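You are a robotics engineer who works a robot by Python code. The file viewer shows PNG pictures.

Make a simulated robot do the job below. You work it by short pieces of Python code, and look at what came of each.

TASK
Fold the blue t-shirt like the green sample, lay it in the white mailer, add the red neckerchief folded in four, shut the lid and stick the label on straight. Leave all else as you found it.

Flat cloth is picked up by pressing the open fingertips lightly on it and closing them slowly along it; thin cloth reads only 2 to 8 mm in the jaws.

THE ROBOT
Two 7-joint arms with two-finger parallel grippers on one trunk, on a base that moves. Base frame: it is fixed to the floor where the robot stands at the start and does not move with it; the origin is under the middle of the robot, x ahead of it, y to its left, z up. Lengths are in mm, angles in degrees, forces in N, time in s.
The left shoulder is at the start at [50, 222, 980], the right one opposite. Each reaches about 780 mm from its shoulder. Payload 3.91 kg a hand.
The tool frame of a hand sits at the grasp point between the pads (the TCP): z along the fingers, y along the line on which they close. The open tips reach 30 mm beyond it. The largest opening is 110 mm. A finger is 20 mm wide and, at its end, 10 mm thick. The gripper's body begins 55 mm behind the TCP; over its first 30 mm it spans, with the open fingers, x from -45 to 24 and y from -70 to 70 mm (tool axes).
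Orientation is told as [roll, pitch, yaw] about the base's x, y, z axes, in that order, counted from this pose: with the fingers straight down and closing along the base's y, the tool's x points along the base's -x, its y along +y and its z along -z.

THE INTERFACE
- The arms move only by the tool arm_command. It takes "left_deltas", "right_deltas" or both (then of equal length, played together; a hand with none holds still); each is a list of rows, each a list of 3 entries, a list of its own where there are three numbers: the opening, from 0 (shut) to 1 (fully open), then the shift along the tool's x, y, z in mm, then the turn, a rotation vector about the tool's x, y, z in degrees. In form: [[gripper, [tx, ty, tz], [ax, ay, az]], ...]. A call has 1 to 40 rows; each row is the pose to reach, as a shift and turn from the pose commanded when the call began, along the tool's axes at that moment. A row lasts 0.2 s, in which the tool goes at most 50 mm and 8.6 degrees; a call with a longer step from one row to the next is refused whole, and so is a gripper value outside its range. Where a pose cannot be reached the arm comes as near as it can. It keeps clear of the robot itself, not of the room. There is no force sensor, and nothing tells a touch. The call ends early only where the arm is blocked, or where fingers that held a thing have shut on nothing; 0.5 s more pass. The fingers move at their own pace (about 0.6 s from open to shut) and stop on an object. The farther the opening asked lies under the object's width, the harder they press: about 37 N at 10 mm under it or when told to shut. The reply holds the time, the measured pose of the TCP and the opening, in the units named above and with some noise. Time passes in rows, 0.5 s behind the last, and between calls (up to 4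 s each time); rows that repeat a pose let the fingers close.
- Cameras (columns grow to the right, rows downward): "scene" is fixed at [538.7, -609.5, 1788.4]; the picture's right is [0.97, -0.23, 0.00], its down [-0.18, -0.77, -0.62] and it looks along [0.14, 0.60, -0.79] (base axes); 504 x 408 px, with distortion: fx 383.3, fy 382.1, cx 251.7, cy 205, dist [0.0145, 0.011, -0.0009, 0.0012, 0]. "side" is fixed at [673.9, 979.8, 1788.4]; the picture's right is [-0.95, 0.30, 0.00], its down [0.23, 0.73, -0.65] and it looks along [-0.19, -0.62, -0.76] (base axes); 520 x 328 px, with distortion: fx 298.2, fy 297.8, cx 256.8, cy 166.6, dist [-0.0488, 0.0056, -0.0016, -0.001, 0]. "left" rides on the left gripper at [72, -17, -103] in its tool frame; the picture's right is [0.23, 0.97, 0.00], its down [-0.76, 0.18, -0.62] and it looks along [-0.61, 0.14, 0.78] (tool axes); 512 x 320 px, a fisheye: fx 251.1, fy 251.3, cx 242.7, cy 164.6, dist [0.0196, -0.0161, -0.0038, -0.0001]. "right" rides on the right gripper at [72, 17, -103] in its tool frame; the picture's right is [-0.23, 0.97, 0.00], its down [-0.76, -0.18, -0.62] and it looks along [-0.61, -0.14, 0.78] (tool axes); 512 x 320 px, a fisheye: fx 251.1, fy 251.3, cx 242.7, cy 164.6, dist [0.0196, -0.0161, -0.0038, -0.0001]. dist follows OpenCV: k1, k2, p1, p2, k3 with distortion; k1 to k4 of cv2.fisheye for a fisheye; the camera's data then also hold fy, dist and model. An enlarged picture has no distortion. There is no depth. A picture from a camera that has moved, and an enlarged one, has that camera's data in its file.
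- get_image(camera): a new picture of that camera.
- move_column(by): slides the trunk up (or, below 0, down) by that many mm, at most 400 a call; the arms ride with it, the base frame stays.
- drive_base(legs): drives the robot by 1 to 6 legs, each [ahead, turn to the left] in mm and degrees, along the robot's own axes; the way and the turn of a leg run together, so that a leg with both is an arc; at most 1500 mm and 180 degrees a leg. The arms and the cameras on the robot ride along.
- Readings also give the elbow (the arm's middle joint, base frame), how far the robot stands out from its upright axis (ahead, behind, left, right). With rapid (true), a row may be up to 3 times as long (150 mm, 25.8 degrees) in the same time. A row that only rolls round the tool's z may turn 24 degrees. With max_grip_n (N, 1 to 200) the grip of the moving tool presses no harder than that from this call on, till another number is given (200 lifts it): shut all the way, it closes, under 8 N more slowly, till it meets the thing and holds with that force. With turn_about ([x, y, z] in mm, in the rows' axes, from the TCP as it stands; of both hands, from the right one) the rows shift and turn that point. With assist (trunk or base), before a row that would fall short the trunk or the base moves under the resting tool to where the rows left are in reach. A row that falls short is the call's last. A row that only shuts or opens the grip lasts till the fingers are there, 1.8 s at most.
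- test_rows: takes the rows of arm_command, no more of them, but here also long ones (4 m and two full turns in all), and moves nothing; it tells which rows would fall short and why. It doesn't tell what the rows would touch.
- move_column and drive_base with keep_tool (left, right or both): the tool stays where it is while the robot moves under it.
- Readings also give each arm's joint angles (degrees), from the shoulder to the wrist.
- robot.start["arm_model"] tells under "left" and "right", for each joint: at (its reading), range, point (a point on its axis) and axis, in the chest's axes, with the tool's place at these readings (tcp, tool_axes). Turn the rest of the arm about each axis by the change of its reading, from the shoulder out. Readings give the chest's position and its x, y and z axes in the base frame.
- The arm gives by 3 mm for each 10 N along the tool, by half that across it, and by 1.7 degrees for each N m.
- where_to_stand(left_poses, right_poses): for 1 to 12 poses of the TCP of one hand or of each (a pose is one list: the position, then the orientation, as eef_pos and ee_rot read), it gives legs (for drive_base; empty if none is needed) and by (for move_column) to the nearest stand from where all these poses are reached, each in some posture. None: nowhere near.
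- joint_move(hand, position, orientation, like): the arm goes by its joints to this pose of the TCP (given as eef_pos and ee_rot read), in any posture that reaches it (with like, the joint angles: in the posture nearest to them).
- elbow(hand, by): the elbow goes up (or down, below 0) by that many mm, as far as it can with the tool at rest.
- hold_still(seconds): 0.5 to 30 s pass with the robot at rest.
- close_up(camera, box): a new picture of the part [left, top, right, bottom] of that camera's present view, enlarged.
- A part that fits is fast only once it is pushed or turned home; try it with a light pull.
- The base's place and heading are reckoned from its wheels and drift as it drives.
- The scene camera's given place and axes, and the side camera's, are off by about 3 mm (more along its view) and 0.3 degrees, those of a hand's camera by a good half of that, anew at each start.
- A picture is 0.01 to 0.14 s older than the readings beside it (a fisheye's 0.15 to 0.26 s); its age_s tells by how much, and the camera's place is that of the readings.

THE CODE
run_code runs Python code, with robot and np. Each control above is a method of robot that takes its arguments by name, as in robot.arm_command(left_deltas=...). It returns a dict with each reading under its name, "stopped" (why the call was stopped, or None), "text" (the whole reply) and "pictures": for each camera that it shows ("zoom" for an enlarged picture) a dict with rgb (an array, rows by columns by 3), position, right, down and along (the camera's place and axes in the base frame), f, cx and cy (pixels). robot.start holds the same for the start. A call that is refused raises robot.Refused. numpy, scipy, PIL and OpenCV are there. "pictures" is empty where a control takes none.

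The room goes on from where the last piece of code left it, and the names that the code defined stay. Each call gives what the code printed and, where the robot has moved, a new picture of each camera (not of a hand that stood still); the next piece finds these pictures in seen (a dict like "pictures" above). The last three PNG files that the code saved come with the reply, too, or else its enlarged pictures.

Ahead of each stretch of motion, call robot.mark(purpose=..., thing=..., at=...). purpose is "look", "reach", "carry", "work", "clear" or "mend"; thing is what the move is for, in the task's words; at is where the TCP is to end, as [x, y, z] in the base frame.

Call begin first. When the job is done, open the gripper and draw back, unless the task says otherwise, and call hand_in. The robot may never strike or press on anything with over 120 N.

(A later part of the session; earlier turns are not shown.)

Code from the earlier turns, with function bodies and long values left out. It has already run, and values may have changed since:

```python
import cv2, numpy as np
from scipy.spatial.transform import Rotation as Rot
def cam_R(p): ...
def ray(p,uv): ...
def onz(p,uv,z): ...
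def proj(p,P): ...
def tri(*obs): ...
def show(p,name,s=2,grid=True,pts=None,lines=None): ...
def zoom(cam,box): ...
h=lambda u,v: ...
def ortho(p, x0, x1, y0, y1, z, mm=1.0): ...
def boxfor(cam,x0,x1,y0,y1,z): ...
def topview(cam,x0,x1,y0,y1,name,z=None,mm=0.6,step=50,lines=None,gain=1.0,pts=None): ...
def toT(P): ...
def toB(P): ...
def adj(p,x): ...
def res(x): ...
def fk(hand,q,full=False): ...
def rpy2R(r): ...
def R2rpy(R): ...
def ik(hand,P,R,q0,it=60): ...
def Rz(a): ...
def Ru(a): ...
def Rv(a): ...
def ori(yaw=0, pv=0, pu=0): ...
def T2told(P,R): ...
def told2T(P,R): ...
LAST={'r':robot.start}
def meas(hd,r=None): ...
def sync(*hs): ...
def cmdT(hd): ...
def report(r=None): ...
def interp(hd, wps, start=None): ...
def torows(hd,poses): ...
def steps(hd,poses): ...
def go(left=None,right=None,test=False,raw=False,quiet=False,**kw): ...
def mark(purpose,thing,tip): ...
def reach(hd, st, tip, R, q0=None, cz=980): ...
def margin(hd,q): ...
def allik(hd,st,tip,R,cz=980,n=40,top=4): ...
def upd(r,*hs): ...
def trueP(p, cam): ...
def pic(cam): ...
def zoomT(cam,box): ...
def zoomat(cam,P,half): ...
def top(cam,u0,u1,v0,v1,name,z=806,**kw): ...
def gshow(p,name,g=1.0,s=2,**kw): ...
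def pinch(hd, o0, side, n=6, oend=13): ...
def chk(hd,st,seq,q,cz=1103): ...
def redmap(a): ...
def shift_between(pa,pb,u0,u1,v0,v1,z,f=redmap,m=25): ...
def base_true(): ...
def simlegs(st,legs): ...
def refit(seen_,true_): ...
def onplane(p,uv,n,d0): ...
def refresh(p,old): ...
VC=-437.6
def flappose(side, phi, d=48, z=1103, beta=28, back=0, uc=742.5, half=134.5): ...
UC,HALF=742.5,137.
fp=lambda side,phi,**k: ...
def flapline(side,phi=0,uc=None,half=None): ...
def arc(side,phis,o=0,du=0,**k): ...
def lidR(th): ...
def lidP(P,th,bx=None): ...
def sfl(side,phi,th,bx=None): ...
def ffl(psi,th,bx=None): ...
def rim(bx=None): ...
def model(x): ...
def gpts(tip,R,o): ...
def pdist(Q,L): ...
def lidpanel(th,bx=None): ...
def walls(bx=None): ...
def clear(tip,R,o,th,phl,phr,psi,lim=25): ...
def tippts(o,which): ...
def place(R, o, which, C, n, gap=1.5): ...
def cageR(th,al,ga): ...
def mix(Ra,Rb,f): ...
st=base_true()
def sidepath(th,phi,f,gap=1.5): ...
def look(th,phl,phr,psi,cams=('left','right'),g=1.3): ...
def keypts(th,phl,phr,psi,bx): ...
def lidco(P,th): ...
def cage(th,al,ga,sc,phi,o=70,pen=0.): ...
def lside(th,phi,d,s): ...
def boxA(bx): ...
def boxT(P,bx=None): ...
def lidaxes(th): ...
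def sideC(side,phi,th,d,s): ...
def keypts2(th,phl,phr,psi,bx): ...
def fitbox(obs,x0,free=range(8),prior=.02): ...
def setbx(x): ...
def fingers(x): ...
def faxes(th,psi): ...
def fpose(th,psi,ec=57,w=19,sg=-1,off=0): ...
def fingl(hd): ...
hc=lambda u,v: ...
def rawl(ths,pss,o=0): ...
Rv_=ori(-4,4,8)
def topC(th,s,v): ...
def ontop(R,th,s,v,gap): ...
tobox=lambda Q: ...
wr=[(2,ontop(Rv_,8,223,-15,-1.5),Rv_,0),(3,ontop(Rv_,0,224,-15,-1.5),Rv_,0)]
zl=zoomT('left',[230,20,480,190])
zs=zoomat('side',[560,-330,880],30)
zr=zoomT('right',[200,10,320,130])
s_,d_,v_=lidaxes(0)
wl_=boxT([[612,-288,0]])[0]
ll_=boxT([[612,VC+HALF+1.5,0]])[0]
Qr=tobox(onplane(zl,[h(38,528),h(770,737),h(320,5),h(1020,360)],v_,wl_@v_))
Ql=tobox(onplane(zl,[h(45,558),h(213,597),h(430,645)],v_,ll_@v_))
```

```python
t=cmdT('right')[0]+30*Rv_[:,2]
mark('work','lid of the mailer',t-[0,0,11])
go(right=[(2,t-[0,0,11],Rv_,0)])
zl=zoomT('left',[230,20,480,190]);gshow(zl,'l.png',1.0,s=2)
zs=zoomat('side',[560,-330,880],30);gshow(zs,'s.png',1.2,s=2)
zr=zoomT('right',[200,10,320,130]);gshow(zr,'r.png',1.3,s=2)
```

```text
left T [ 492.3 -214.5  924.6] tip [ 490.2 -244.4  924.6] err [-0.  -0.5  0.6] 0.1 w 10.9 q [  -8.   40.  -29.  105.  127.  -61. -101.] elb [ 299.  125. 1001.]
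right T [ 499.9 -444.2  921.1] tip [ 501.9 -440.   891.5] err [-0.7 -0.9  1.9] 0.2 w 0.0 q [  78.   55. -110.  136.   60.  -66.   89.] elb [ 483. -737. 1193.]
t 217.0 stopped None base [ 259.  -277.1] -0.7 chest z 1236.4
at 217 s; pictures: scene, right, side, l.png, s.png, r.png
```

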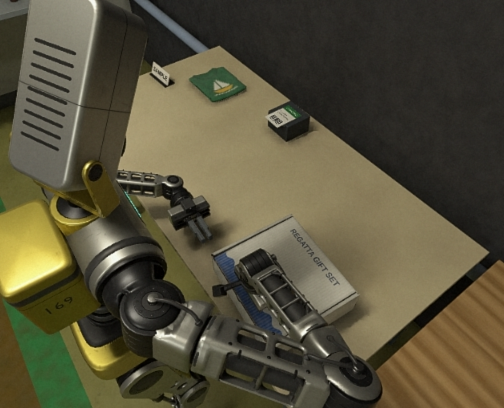

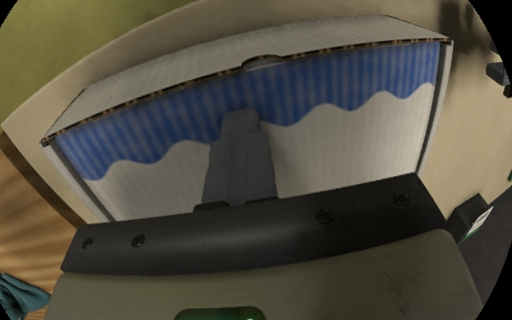

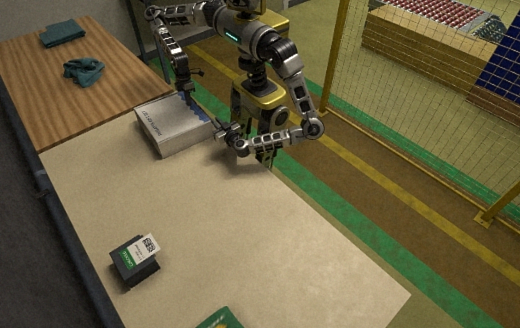

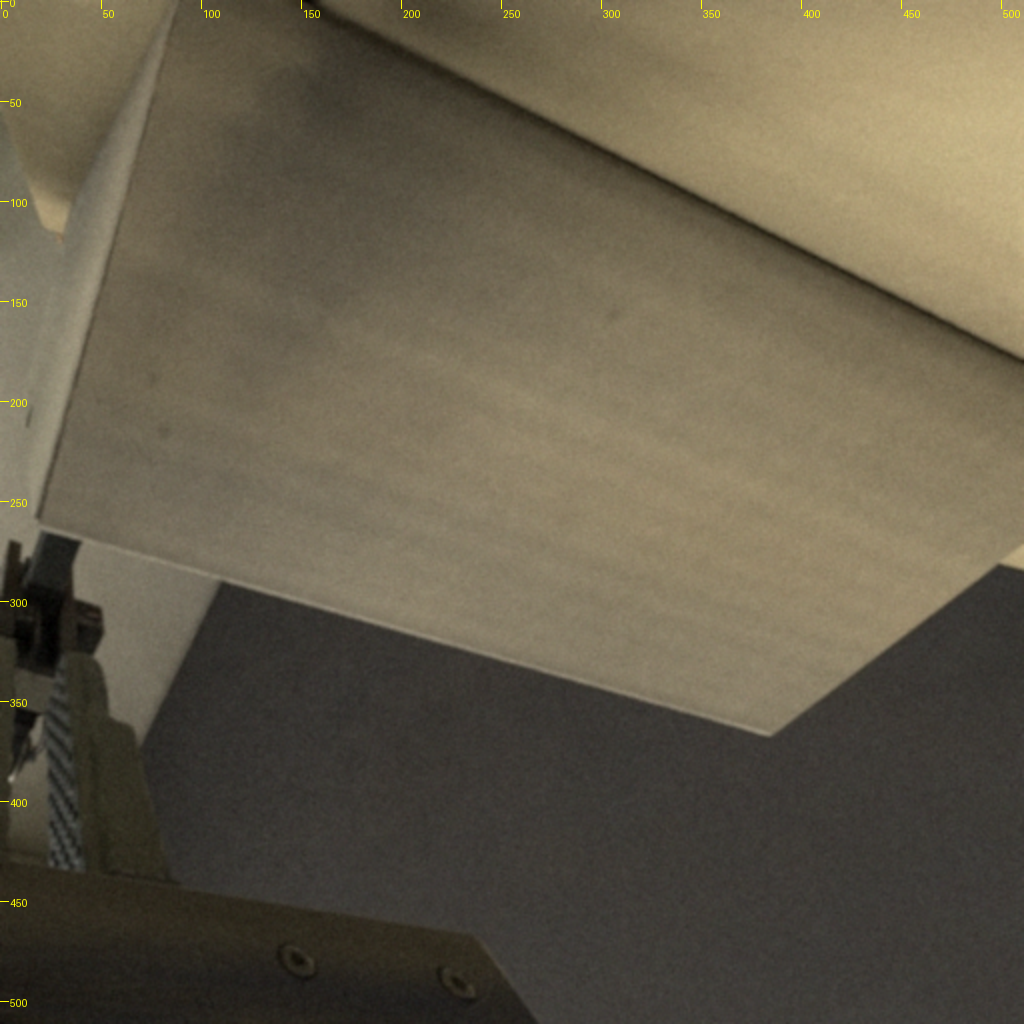

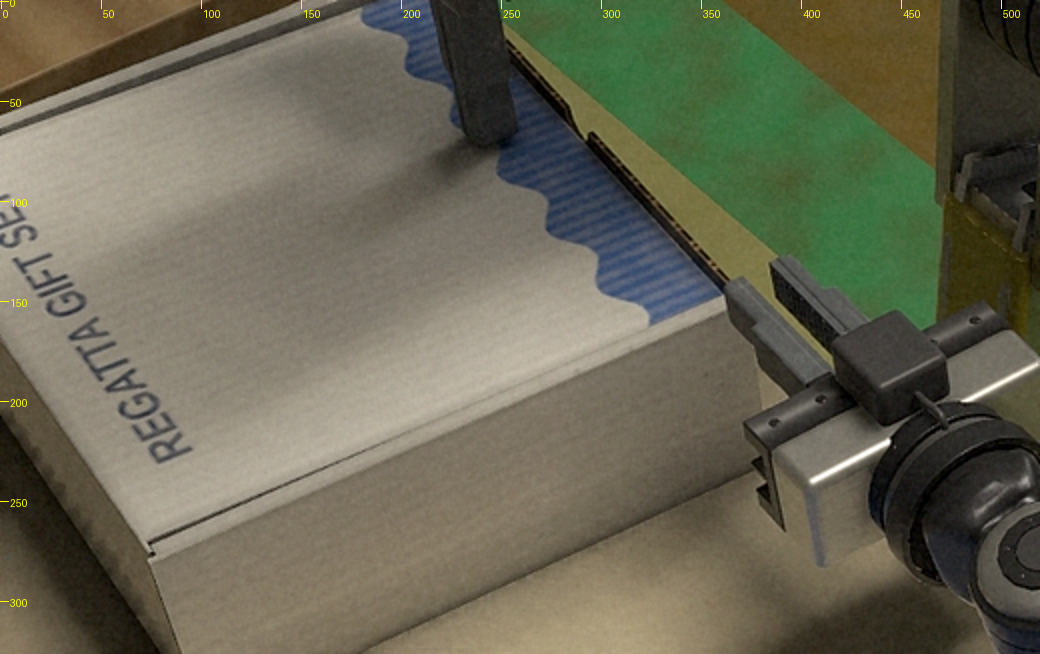

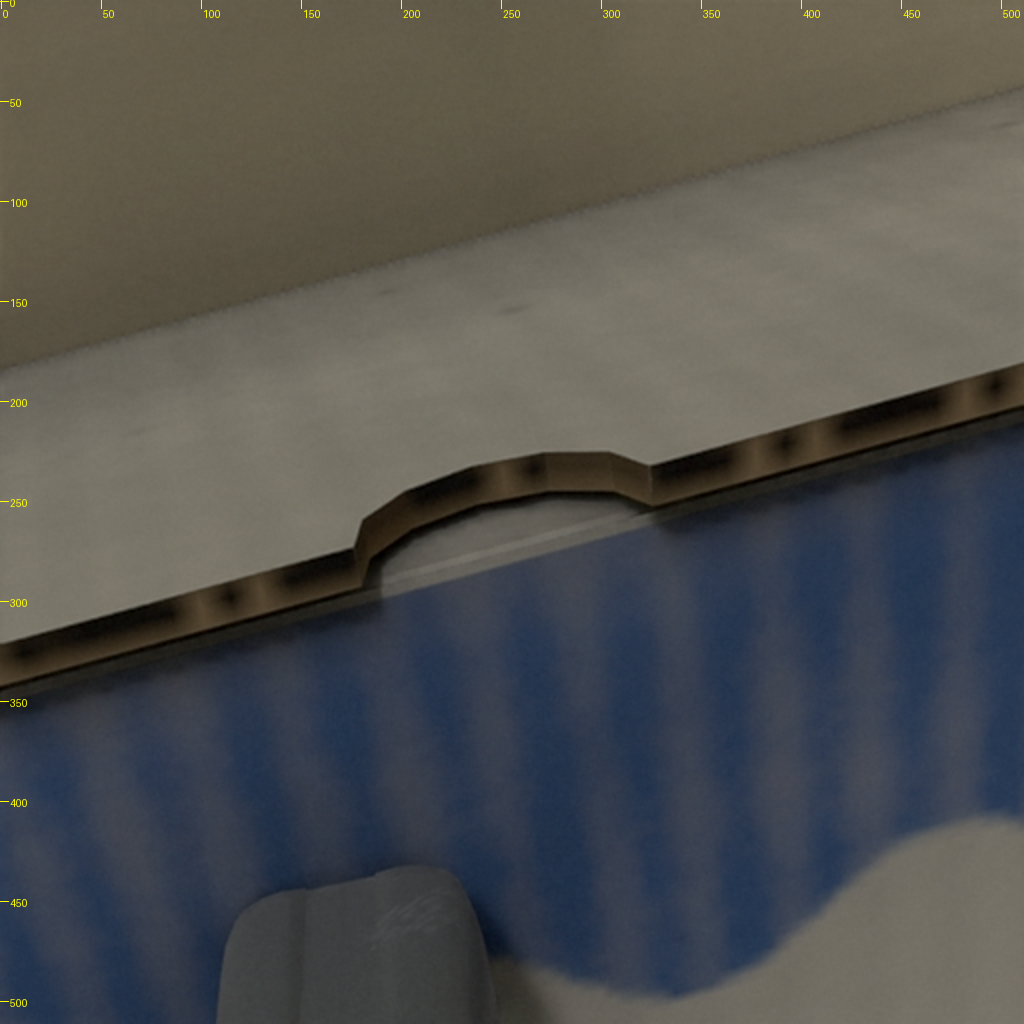

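```python
pl=pic('left');P,R=meas('left')
Q=onplane(pl,[h(142,347),h(820,452),h(78,445),h(850,540)],R[:,2],(P-55*R[:,2])@R[:,2]);print(((Q-P)@R).round(1))
LAB=np.array([[966,122,875],[1080,122,875],[1080,46,875],[966,46,875],[966,122,875]],float)
a=zoomat('side',[1020,84,860],32);gshow(a,'l.png',1.1,s=2,lines=[LAB])
b=zoomat('scene',[1020,84,860],30);gshow(b,'s.png',1.1,s=2,lines=[LAB])
def horiz(pitch,cs,yaw=0):
    p=np.radians(pitch);z=Rz(yaw)@np.array([np.cos(p),0,-np.sin(p)]);xx=Rz(yaw)@np.array([0,cs,0.]);return np.c_[xx,np.cross(z,xx),z]
q0=np.array(LAST['r']['left_joint angles']);Rl0=cmdT('left')[1];t0=cmdT('left')[0]+30*Rl0[:,2]
for cs in(1,-1):
    R1=horiz(5,cs);t1=np.array([880,84,1040.]);print(cs,np.degrees(Rot.from_matrix(R1@Rl0.T).magnitude()))
    q=chk('left',st,[(t0+(t1-t0)*f,mix(Rl0,R1,f)) for f in(.2,.4,.6,.8,1)],q0,1236)
    q=chk('left',st,[(np.array([u,84,876.]),R1) for u in(930,988)],q,1096)
    for st2 in[(40,-279,-1.6),(60,-330,-20),(20,-260,-20)]:
        print(st2);chk('left',st2,[(np.array([545,-428,912.]),horiz(8,cs,-4))],q,1096)
```

```text
[[ 19.3 -58.  -55. ]
 [ 19.4  62.9 -55. ]
 [-16.8 -86.8 -55. ]
 [-18.2 114.  -55. ]]
1 120.60130735684167
left [ 568.2 -178.3  947.2] [ -8.  51. -19. 114. 121. -46. -99.] 0.0 [ 277.  170. 1044.]
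left [ 646.2 -112.7  970.4] [ -6.  62. -16. 116. 110. -31. -93.] 0.0 [ 290.  201. 1088.]
left [724.1 -47.2 993.6] [  5.  69. -23. 114.  78. -17. -69.] 0.2 [ 314.  215. 1123.]
left [ 802.1   18.4 1016.8] [  8.  54. -14. 106.  39. -24. -58.] 0.0 [ 330.  178. 1060.]
left [ 880.   84. 1040.] [ 18.  37.  -9.  89.  12. -19. -64.] 0.2 [ 377.  114. 1014.]
left [930.  84. 876.] [ 29.  33. -16.  72.  12. -11. -66.] 0.2 [422.  95. 884.]
left [988.  84. 876.] [ 45.  30. -28.  50.  17.  -3. -66.] 0.2 [482.  76. 923.]
(40, -279, -1.6)
left [ 545. -428.  912.] [ 18. -21. -53.  88. -63. -62. -33.] 0.3 [ 187. -183.  840.]
(60, -330, -20)
left [ 545. -428.  912.] [ -7. -21. -31. 116. -73. -49. -49.] 0.2 [ 128. -242.  822.]
(20, -260, -20)
left [ 545. -428.  912.] [ 11. -21. -33.  96. -72. -58. -39.] 0.3 [ 166. -201.  830.]
-1 123.9656250118537
left [ 568.2 -178.3  947.2] [-11.  36. -17.  97. 143. -62. -95.] 0.0 [257. 114. 993.]
left [ 646.2 -112.7  970.4] [-11.  32.  -8.  93. 152. -55. -82.] 0.0 [255. 100. 984.]
left [724.1 -47.2 993.6] [ -8.  30.  -2.  94. 156. -36. -66.] 0.0 [267.  92. 979.]
left [ 802.1   18.4 1016.8] [  0.  34.  -4.  96. 159.  -9. -48.] 0.2 [305. 108. 989.]
left [ 880.   84. 1040.] [ 25.  51. -30.  89. 162.  20. -16.] 0.2 [ 384.  164. 1067.]
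left [930.  84. 876.] [ 33.  41. -31.  72. 160.  12. -21.] 0.0 [426. 125. 912.]
left [988.  84. 876.] [ 46.  32. -33.  50. 159.   3. -24.] 0.1 [482.  83. 929.]
(40, -279, -1.6)
left [ 545. -428.  912.] [ 28. -15. -63.  88. 126.  73. -27.] 0.0 [ 234. -156.  850.]
(60, -330, -20)
left [ 545. -428.  912.] [ 17.   6. -52. 116. 123.  83. -32.] 0.0 [ 279. -159.  814.]
(20, -260, -20)
left [ 545. -428.  912.] [ 26.  -4. -51.  96. 124.  79. -28.] 0.0 [ 264. -152.  837.]
at 217 s; pictures: l.png, s.png
```

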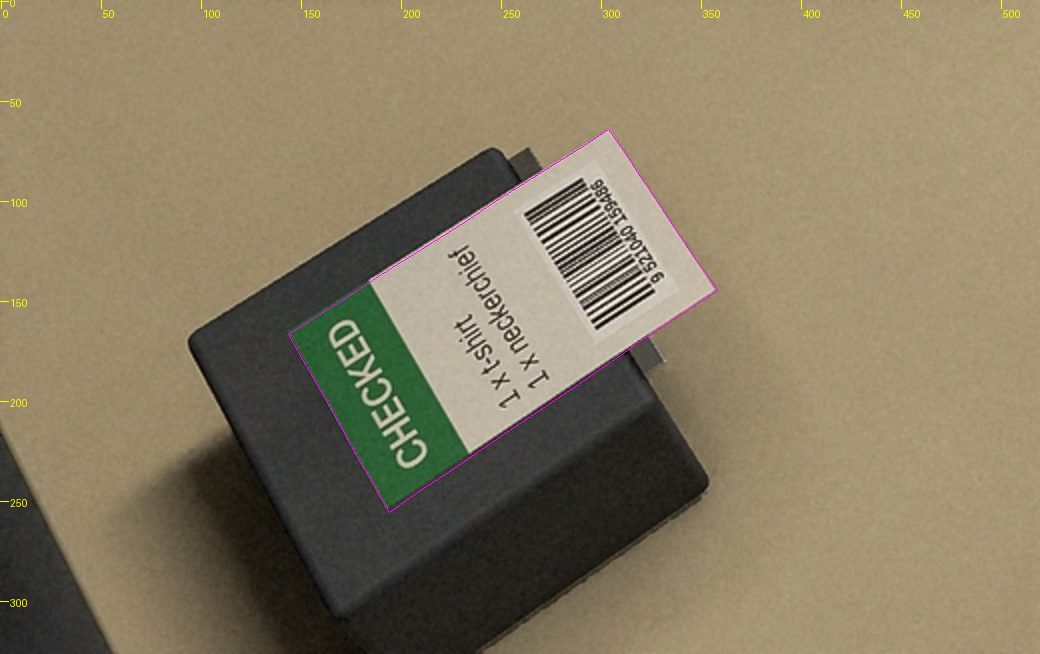

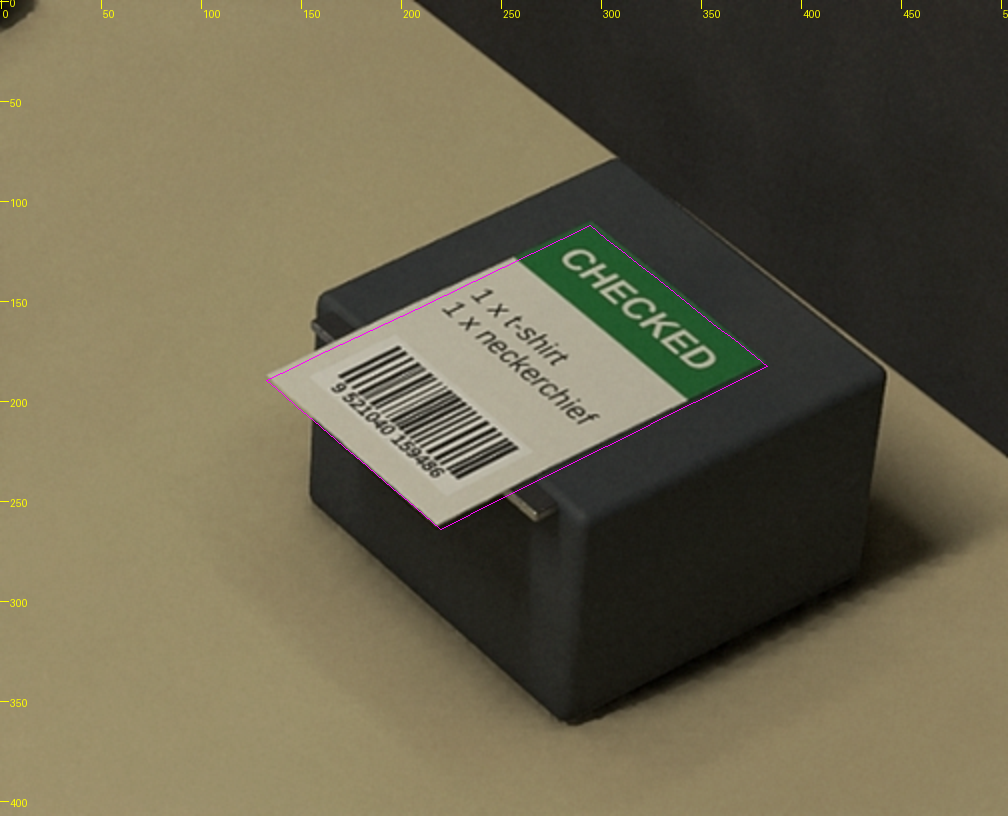

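```python
RH=horiz(0,-1);Rl0=cmdT('left')[1]
wl=[(4,[540,-165,965],mix(Rl0,RH,.2),14),(14,[912,86,1018],RH,26)]
RR2=ori(-4,18,8)
wr=[(3,[503,-441,945],Rv_,0),(9,[650,-540,1130],RR2,0)]
for P,R,o in interp('left',wl)[:9]:
    t=P+30*R[:,2];print(t.round(),clear(t,R,o,0,90,90,90,45),gpts(t,R,o)['cam'][:,2].min().round())
go(left=wl,right=wr,test=True)
```

```text
[ 500. -224.  936.] {} 831.0
[ 512. -204.  947.] {} 833.0
[ 525. -184.  957.] {} 835.0
[ 540. -165.  965.] {} 835.0
[ 557. -146.  971.] {} 835.0
[ 575. -127.  977.] {} 837.0
[ 594. -109.  982.] {} 840.0
[615. -90. 988.] {} 846.0
[638. -72. 993.] {} 853.0
{'left': (np.float64(39.4), np.float64(6.9)), 'right': (np.float64(38.9), np.float64(1.6))} 18
every row is in reach
at 217 s; pictures: scene, side
```

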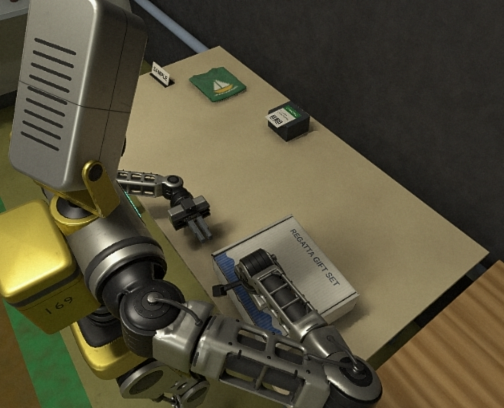

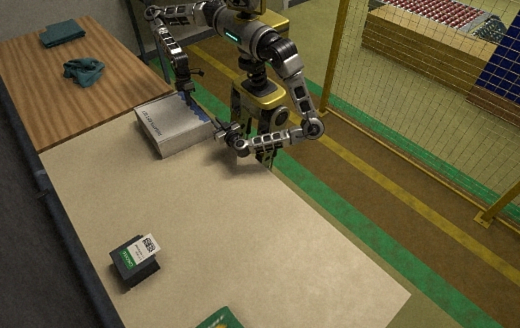

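```python
mark('reach','label',[912,86,1018])
go(left=wl,right=[(4,[503,-440,918],Rv_,0)])
zs=zoomat('side',[580,-400,880],40);gshow(zs,'s.png',1.2,s=2)
zr=zoomT('right',[40,10,470,230]);gshow(zr,'r.png',1.2,s=2)
gshow(pic('left'),'l.png',1.1,lines=[LAB])
```

```text
left T [ 881.4   86.2 1019.3] tip [ 911.4   86.3 1019.4] err [-0.6  0.2  1.3] 0.2 w 25.8 q [ 25.  36. -19.  75. 144.   7. -14.] elb [ 434.  112. 1024.]
right T [ 500.7 -444.9  948.6] tip [ 502.7 -440.7  919. ] err [-0.3 -0.8  1. ] 0.1 w 0.0 q [  82.   57. -108.  138.   65.  -69.   89.] elb [ 481. -742. 1206.]
t 221.1 stopped None base [ 258.9 -277.1] -0.7 chest z 1236.4
at 221 s; pictures: scene, right, left, side, s.png, r.png, l.png
```

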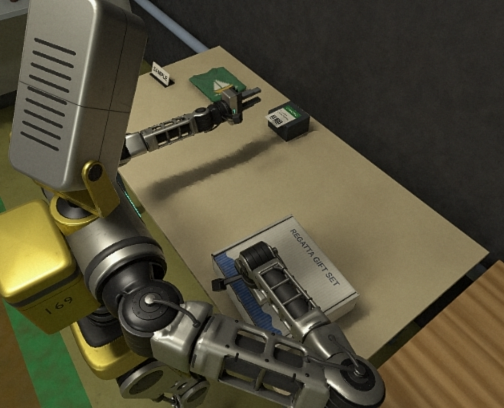

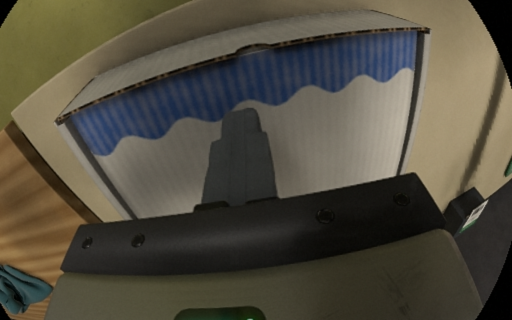

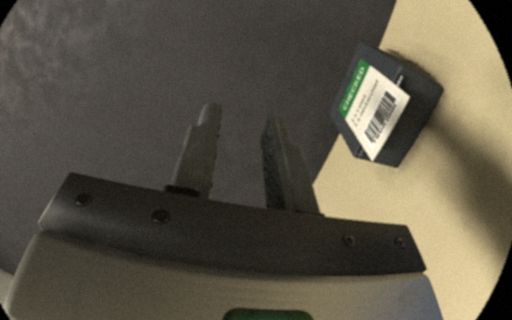

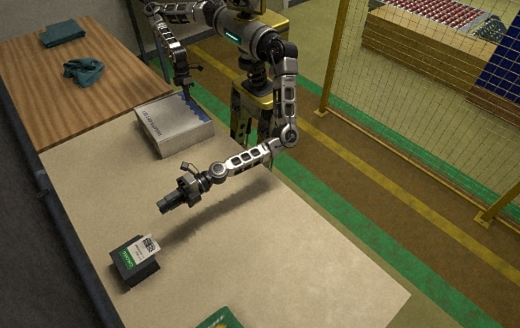

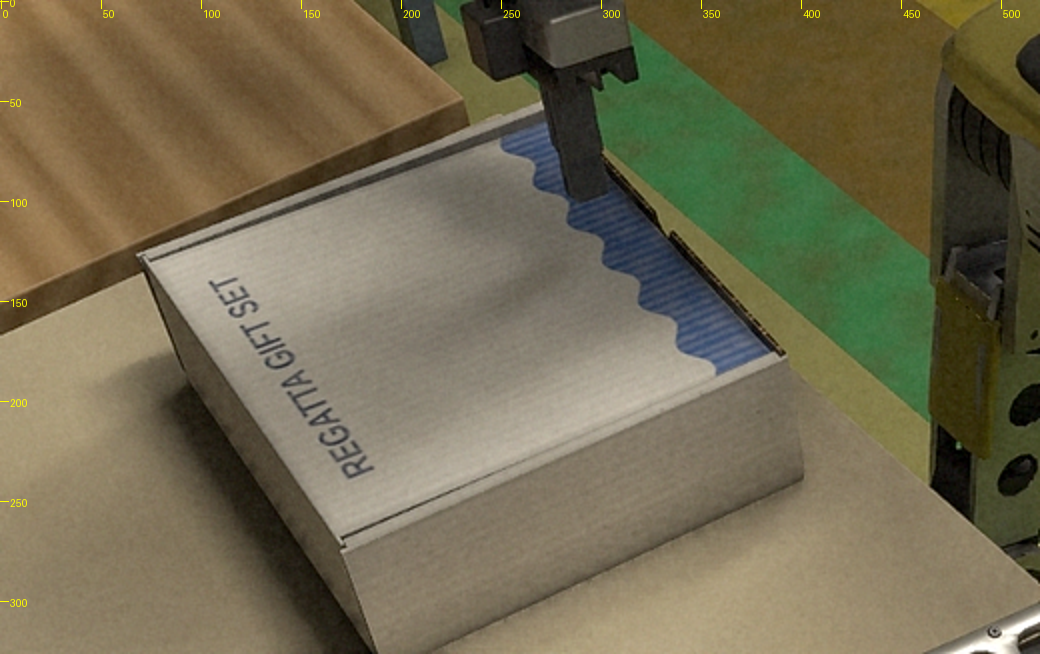

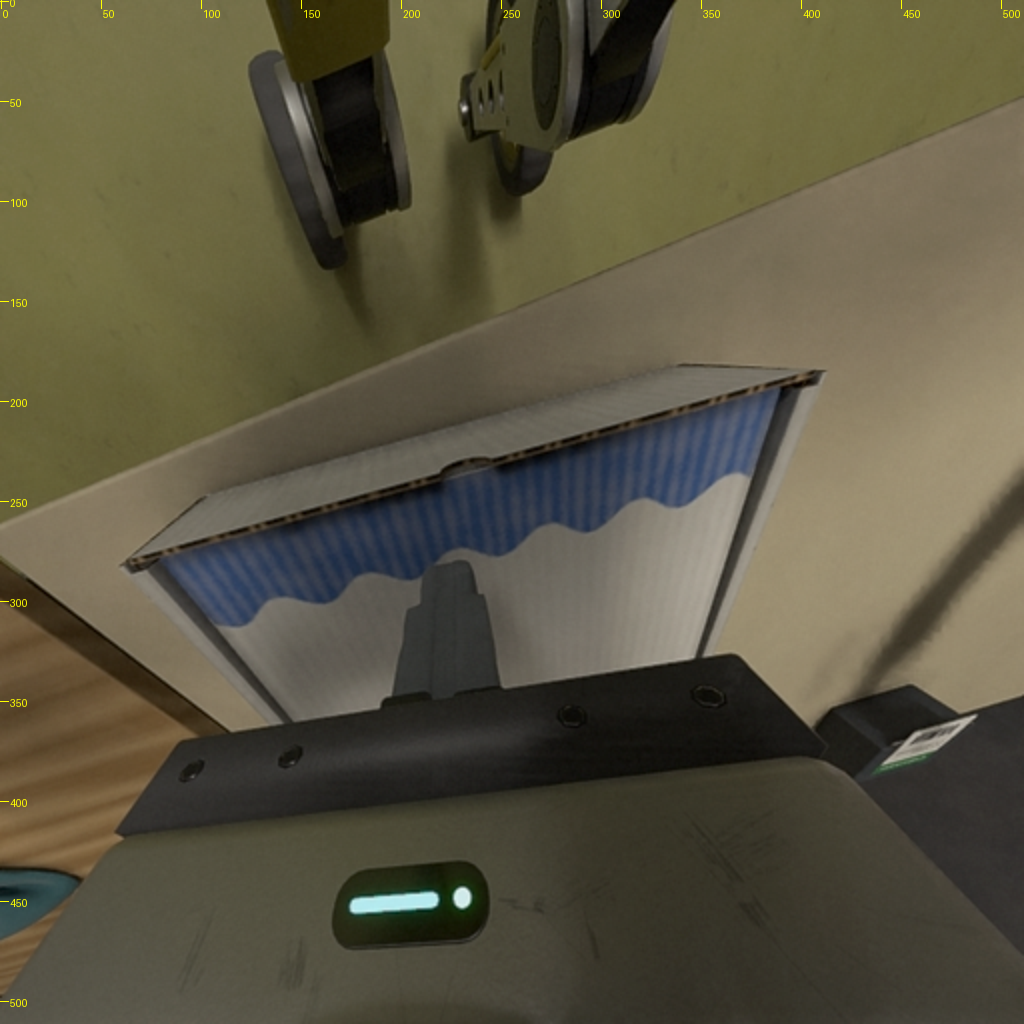

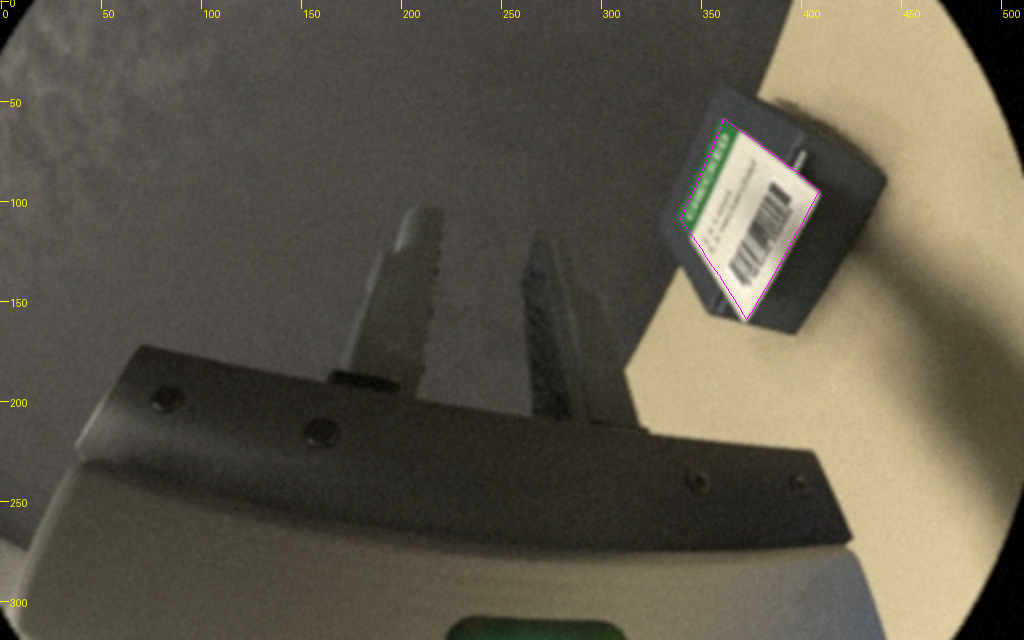

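```python
zl1=zoomT('left',[325,35,455,175])
mark('reach','label',[912,86,893])
upd(robot.move_column(by=-128,keep_tool='right'));report()
zl2=zoomT('left',[190,20,350,180])
gshow(zl1,'r.png',1.1,s=2,lines=[LAB]);gshow(zl2,'l.png',1.2,s=2,lines=[LAB])
```

```text
left T [882.3  85.4 891.1] tip [912.3  85.4 891.2] err [0. 0. 0.] 0.0 w 25.8 q [ 26.  37. -20.  75. 141.   7. -10.] elb [435. 114. 898.]
right T [ 500.7 -445.   949.3] tip [ 502.8 -440.8  919.7] err [0. 0. 0.] 0.0 w 0.0 q [101.  59. -94. 143.  95. -80.  86.] elb [ 471. -749. 1140.]
t 223.7 stopped None base [ 258.9 -277.1] -0.7 chest z 1109.0
at 224 s; pictures: scene, left, side, r.png, l.png
```

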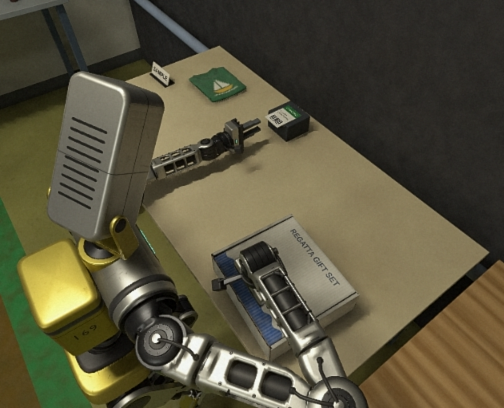

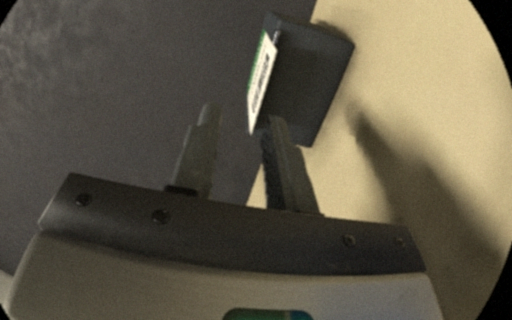

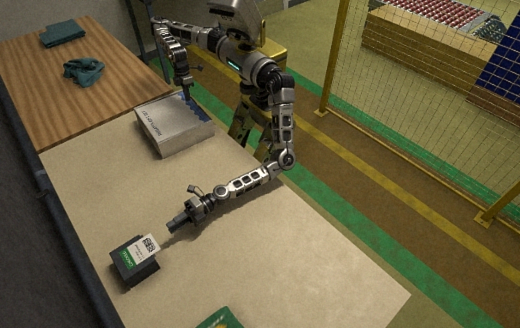

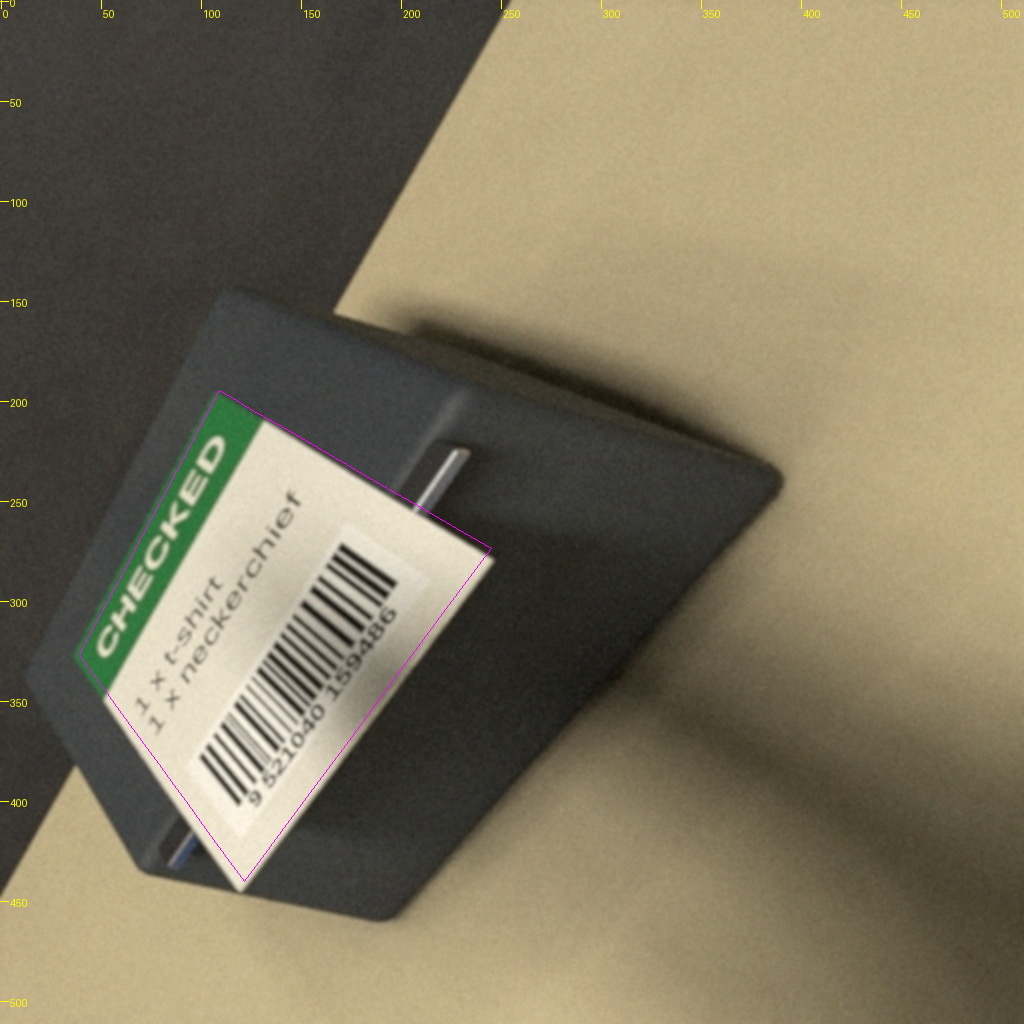

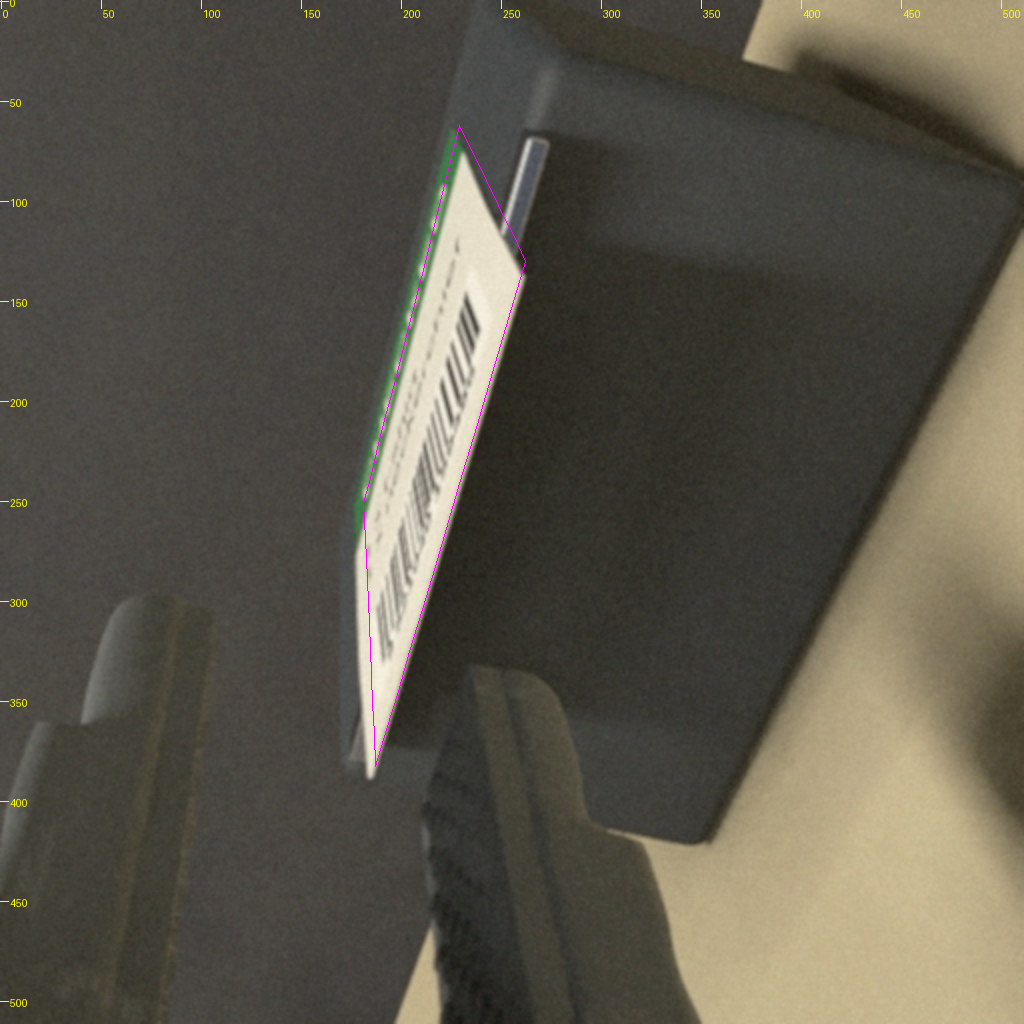

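```python
C={}
for k,a_,b_ in[('NR',(494,561),(526,276)),('NL',(240,893),(371,780)),('GR',(265,421),(463,149)),('GL',(104,700),(356,558)),('bar',(465,450),(540,140))]:
    C[k],e_=tri((zl1,h(*a_)),(zl2,h(*b_)));print(k,C[k],e_)
print(onz(zl1,[h(219,390),h(76,655)],C['GR'][2]).round(1))
print('near edge angle',np.degrees(np.arctan2(*(C['NL']-C['NR'])[[0,1]])),'side',np.degrees(np.arctan2(*(C['GL']-C['NL'])[[1,0]])),np.degrees(np.arctan2(*(C['GR']-C['NR'])[[1,0]])))
```

```text
NR [963.7  47.4 874.8] [0.1, 0.1]
NL [964.6 124.1 875.2] [0.1, 0.1]
GR [1049.9   46.2  876.6] [0.1, 0.1]
GL [1051.3  123.1  876.7] [0.3, 0.3]
bar [987.8  35.1 874. ] [0.1, 0.1]
[[1076.9   45.6  876.6]
 [1078.3  121.8  876.6]]
near edge angle 0.6939441766557061 side -0.6675646520508086 -0.7698109791172975
at 224 s; pictures: none, as the robot has not moved
```

```python
RH=horiz(-1,-1,-0.7);RR2=ori(-4,15,8)
tg=np.array([983.5,85.5,874.0])
wl=[(2,[948,85.8,875],RH,24),(2,tg,RH,20),(1,tg,RH,0)]
wr=[(5,[600,-480,990],mix(Rv_,RR2,.6),0)]
go(left=wl,right=wr,test=True)
```

```text
{'left': (np.float64(22.2), np.float64(0.5)), 'right': (np.float64(24.7), np.float64(1.3))} 5
every row is in reach
at 224 s; pictures: scene, side
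```

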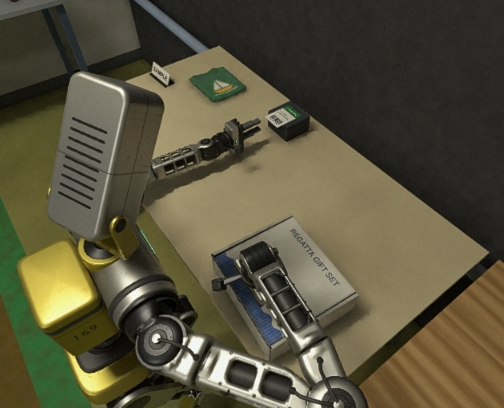

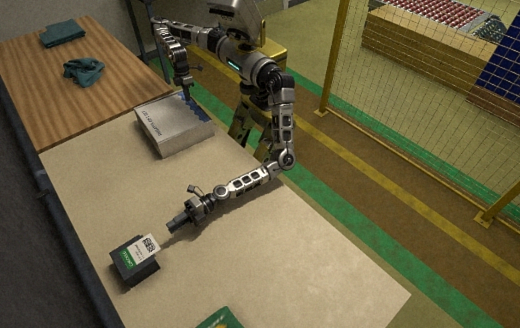

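```python
mark('reach','label',tg)
go(left=wl)
LAB=np.array([[964.6,124.1,875.2],[1078.3,122.8,877],[1076.9,45.8,877],[963.7,47.4,874.8],[964.6,124.1,875.2]])
gshow(pic('left'),'l.png',1.2,lines=[LAB])
a=zoomat('side',[1000,84,870],32);gshow(a,'r.png',1.1,s=2,lines=[LAB])
b=zoomat('scene',[1000,84,870],30);gshow(b,'s.png',1.1,s=2,lines=[LAB])
```

```text
left T [953.7  85.8 874.8] tip [983.7  85.5 875.4] err [ 0.2 -0.1  1.3] 0.2 w 0.0 q [ 42.  18.  -1.  42. 128. -13. -24.] elb [516.  34. 912.]
right T [ 500.5 -445.   948.8] tip [ 502.6 -440.8  919.2] err [-0.2 -0.  -0.5] 0.0 w 0.0 q [101.  59. -94. 143.  95. -80.  86.] elb [ 471. -749. 1140.]
t 225.3 stopped None base [ 259.  -277.1] -0.7 chest z 1109.0
at 225 s; pictures: scene, left, side, l.png, r.png, s.png
```

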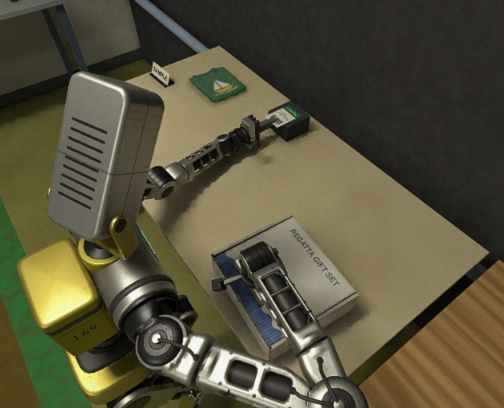

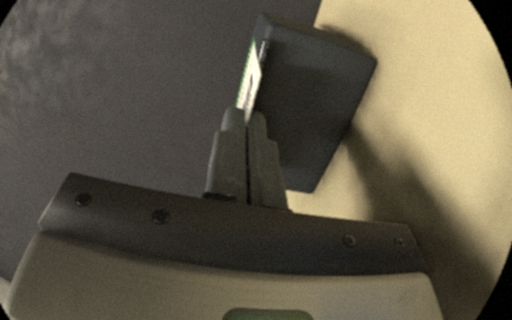

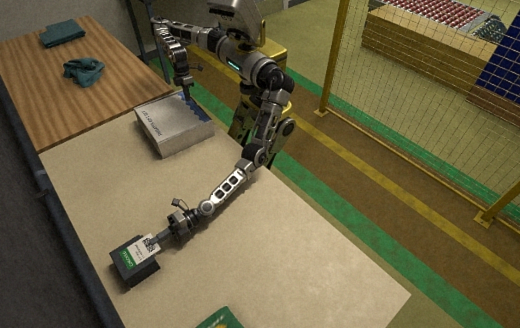

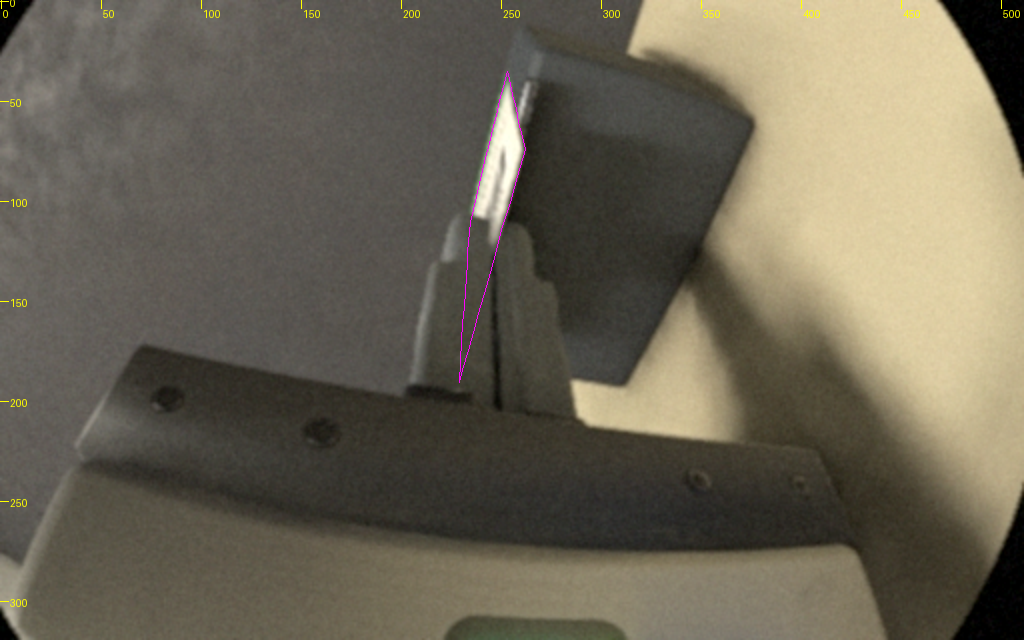

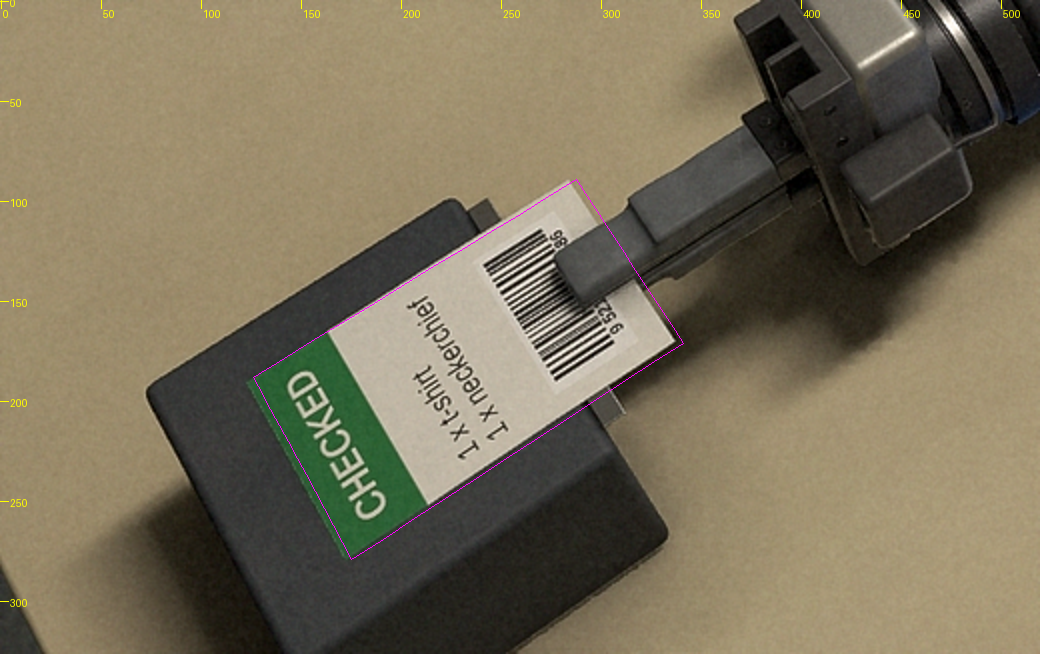

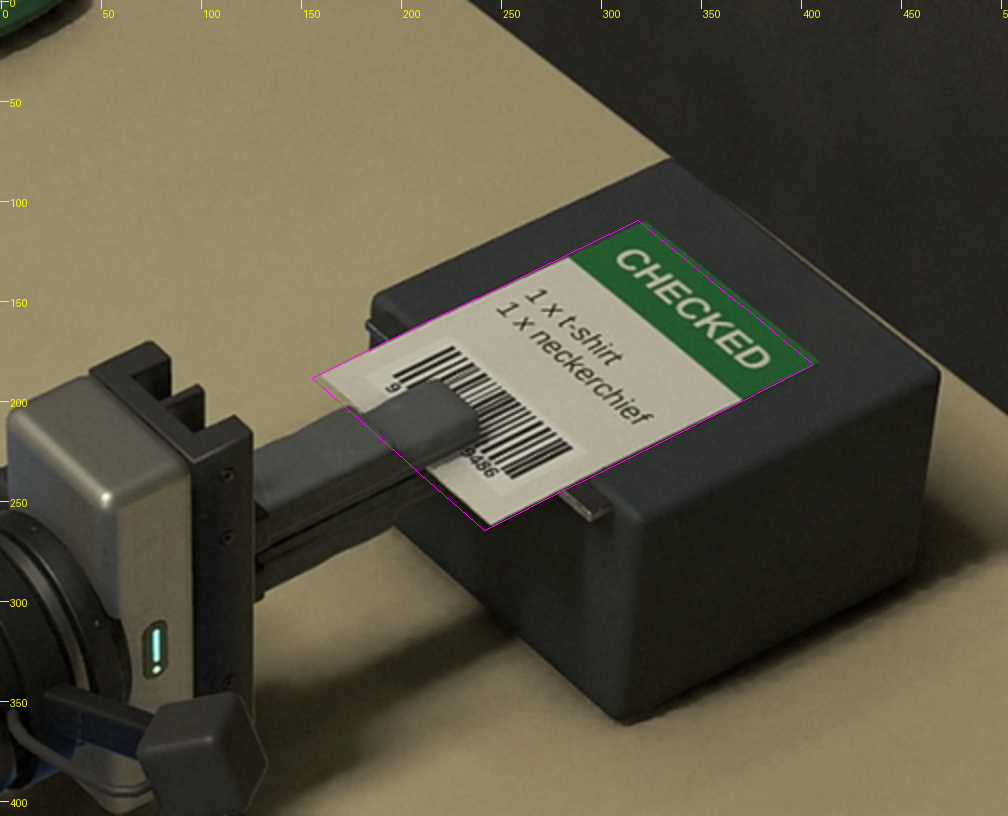

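```python
mark('carry','label',[930,86,890])
go(left=[(2,[966,85.7,876.5],RH,0),(3,[925,86,892],RH,0)])
P,R=meas('left')
a=zoomat('side',[980,84,870],36);gshow(a,'r.png',1.1,s=2,lines=[LAB+[-58.5,0.5,18]])
b=zoomat('scene',[980,84,870],36);gshow(b,'s.png',1.1,s=2,lines=[LAB+[-58.5,0.5,18]])
gshow(zoomT('left',[190,10,350,170]),'l.png',1.2,lines=[LAB+[-58.5,0.5,18]])
```

```text
left T [894.5  87.  890.8] tip [924.5  86.7 891.3] err [-0.5  0.6 -0.7] 0.2 w 0.0 q [ 28.  34. -18.  70. 134.   4.  -5.] elb [447. 104. 898.]
right T [ 500.7 -444.9  948.7] tip [ 502.7 -440.7  919.1] err [-0.1  0.  -0.6] 0.0 w 0.0 q [101.  59. -94. 143.  95. -80.  86.] elb [ 471. -749. 1140.]
t 226.8 stopped None base [ 258.9 -277.1] -0.7 chest z 1109.0
at 227 s; pictures: scene, left, side, r.png, s.png, l.png
```

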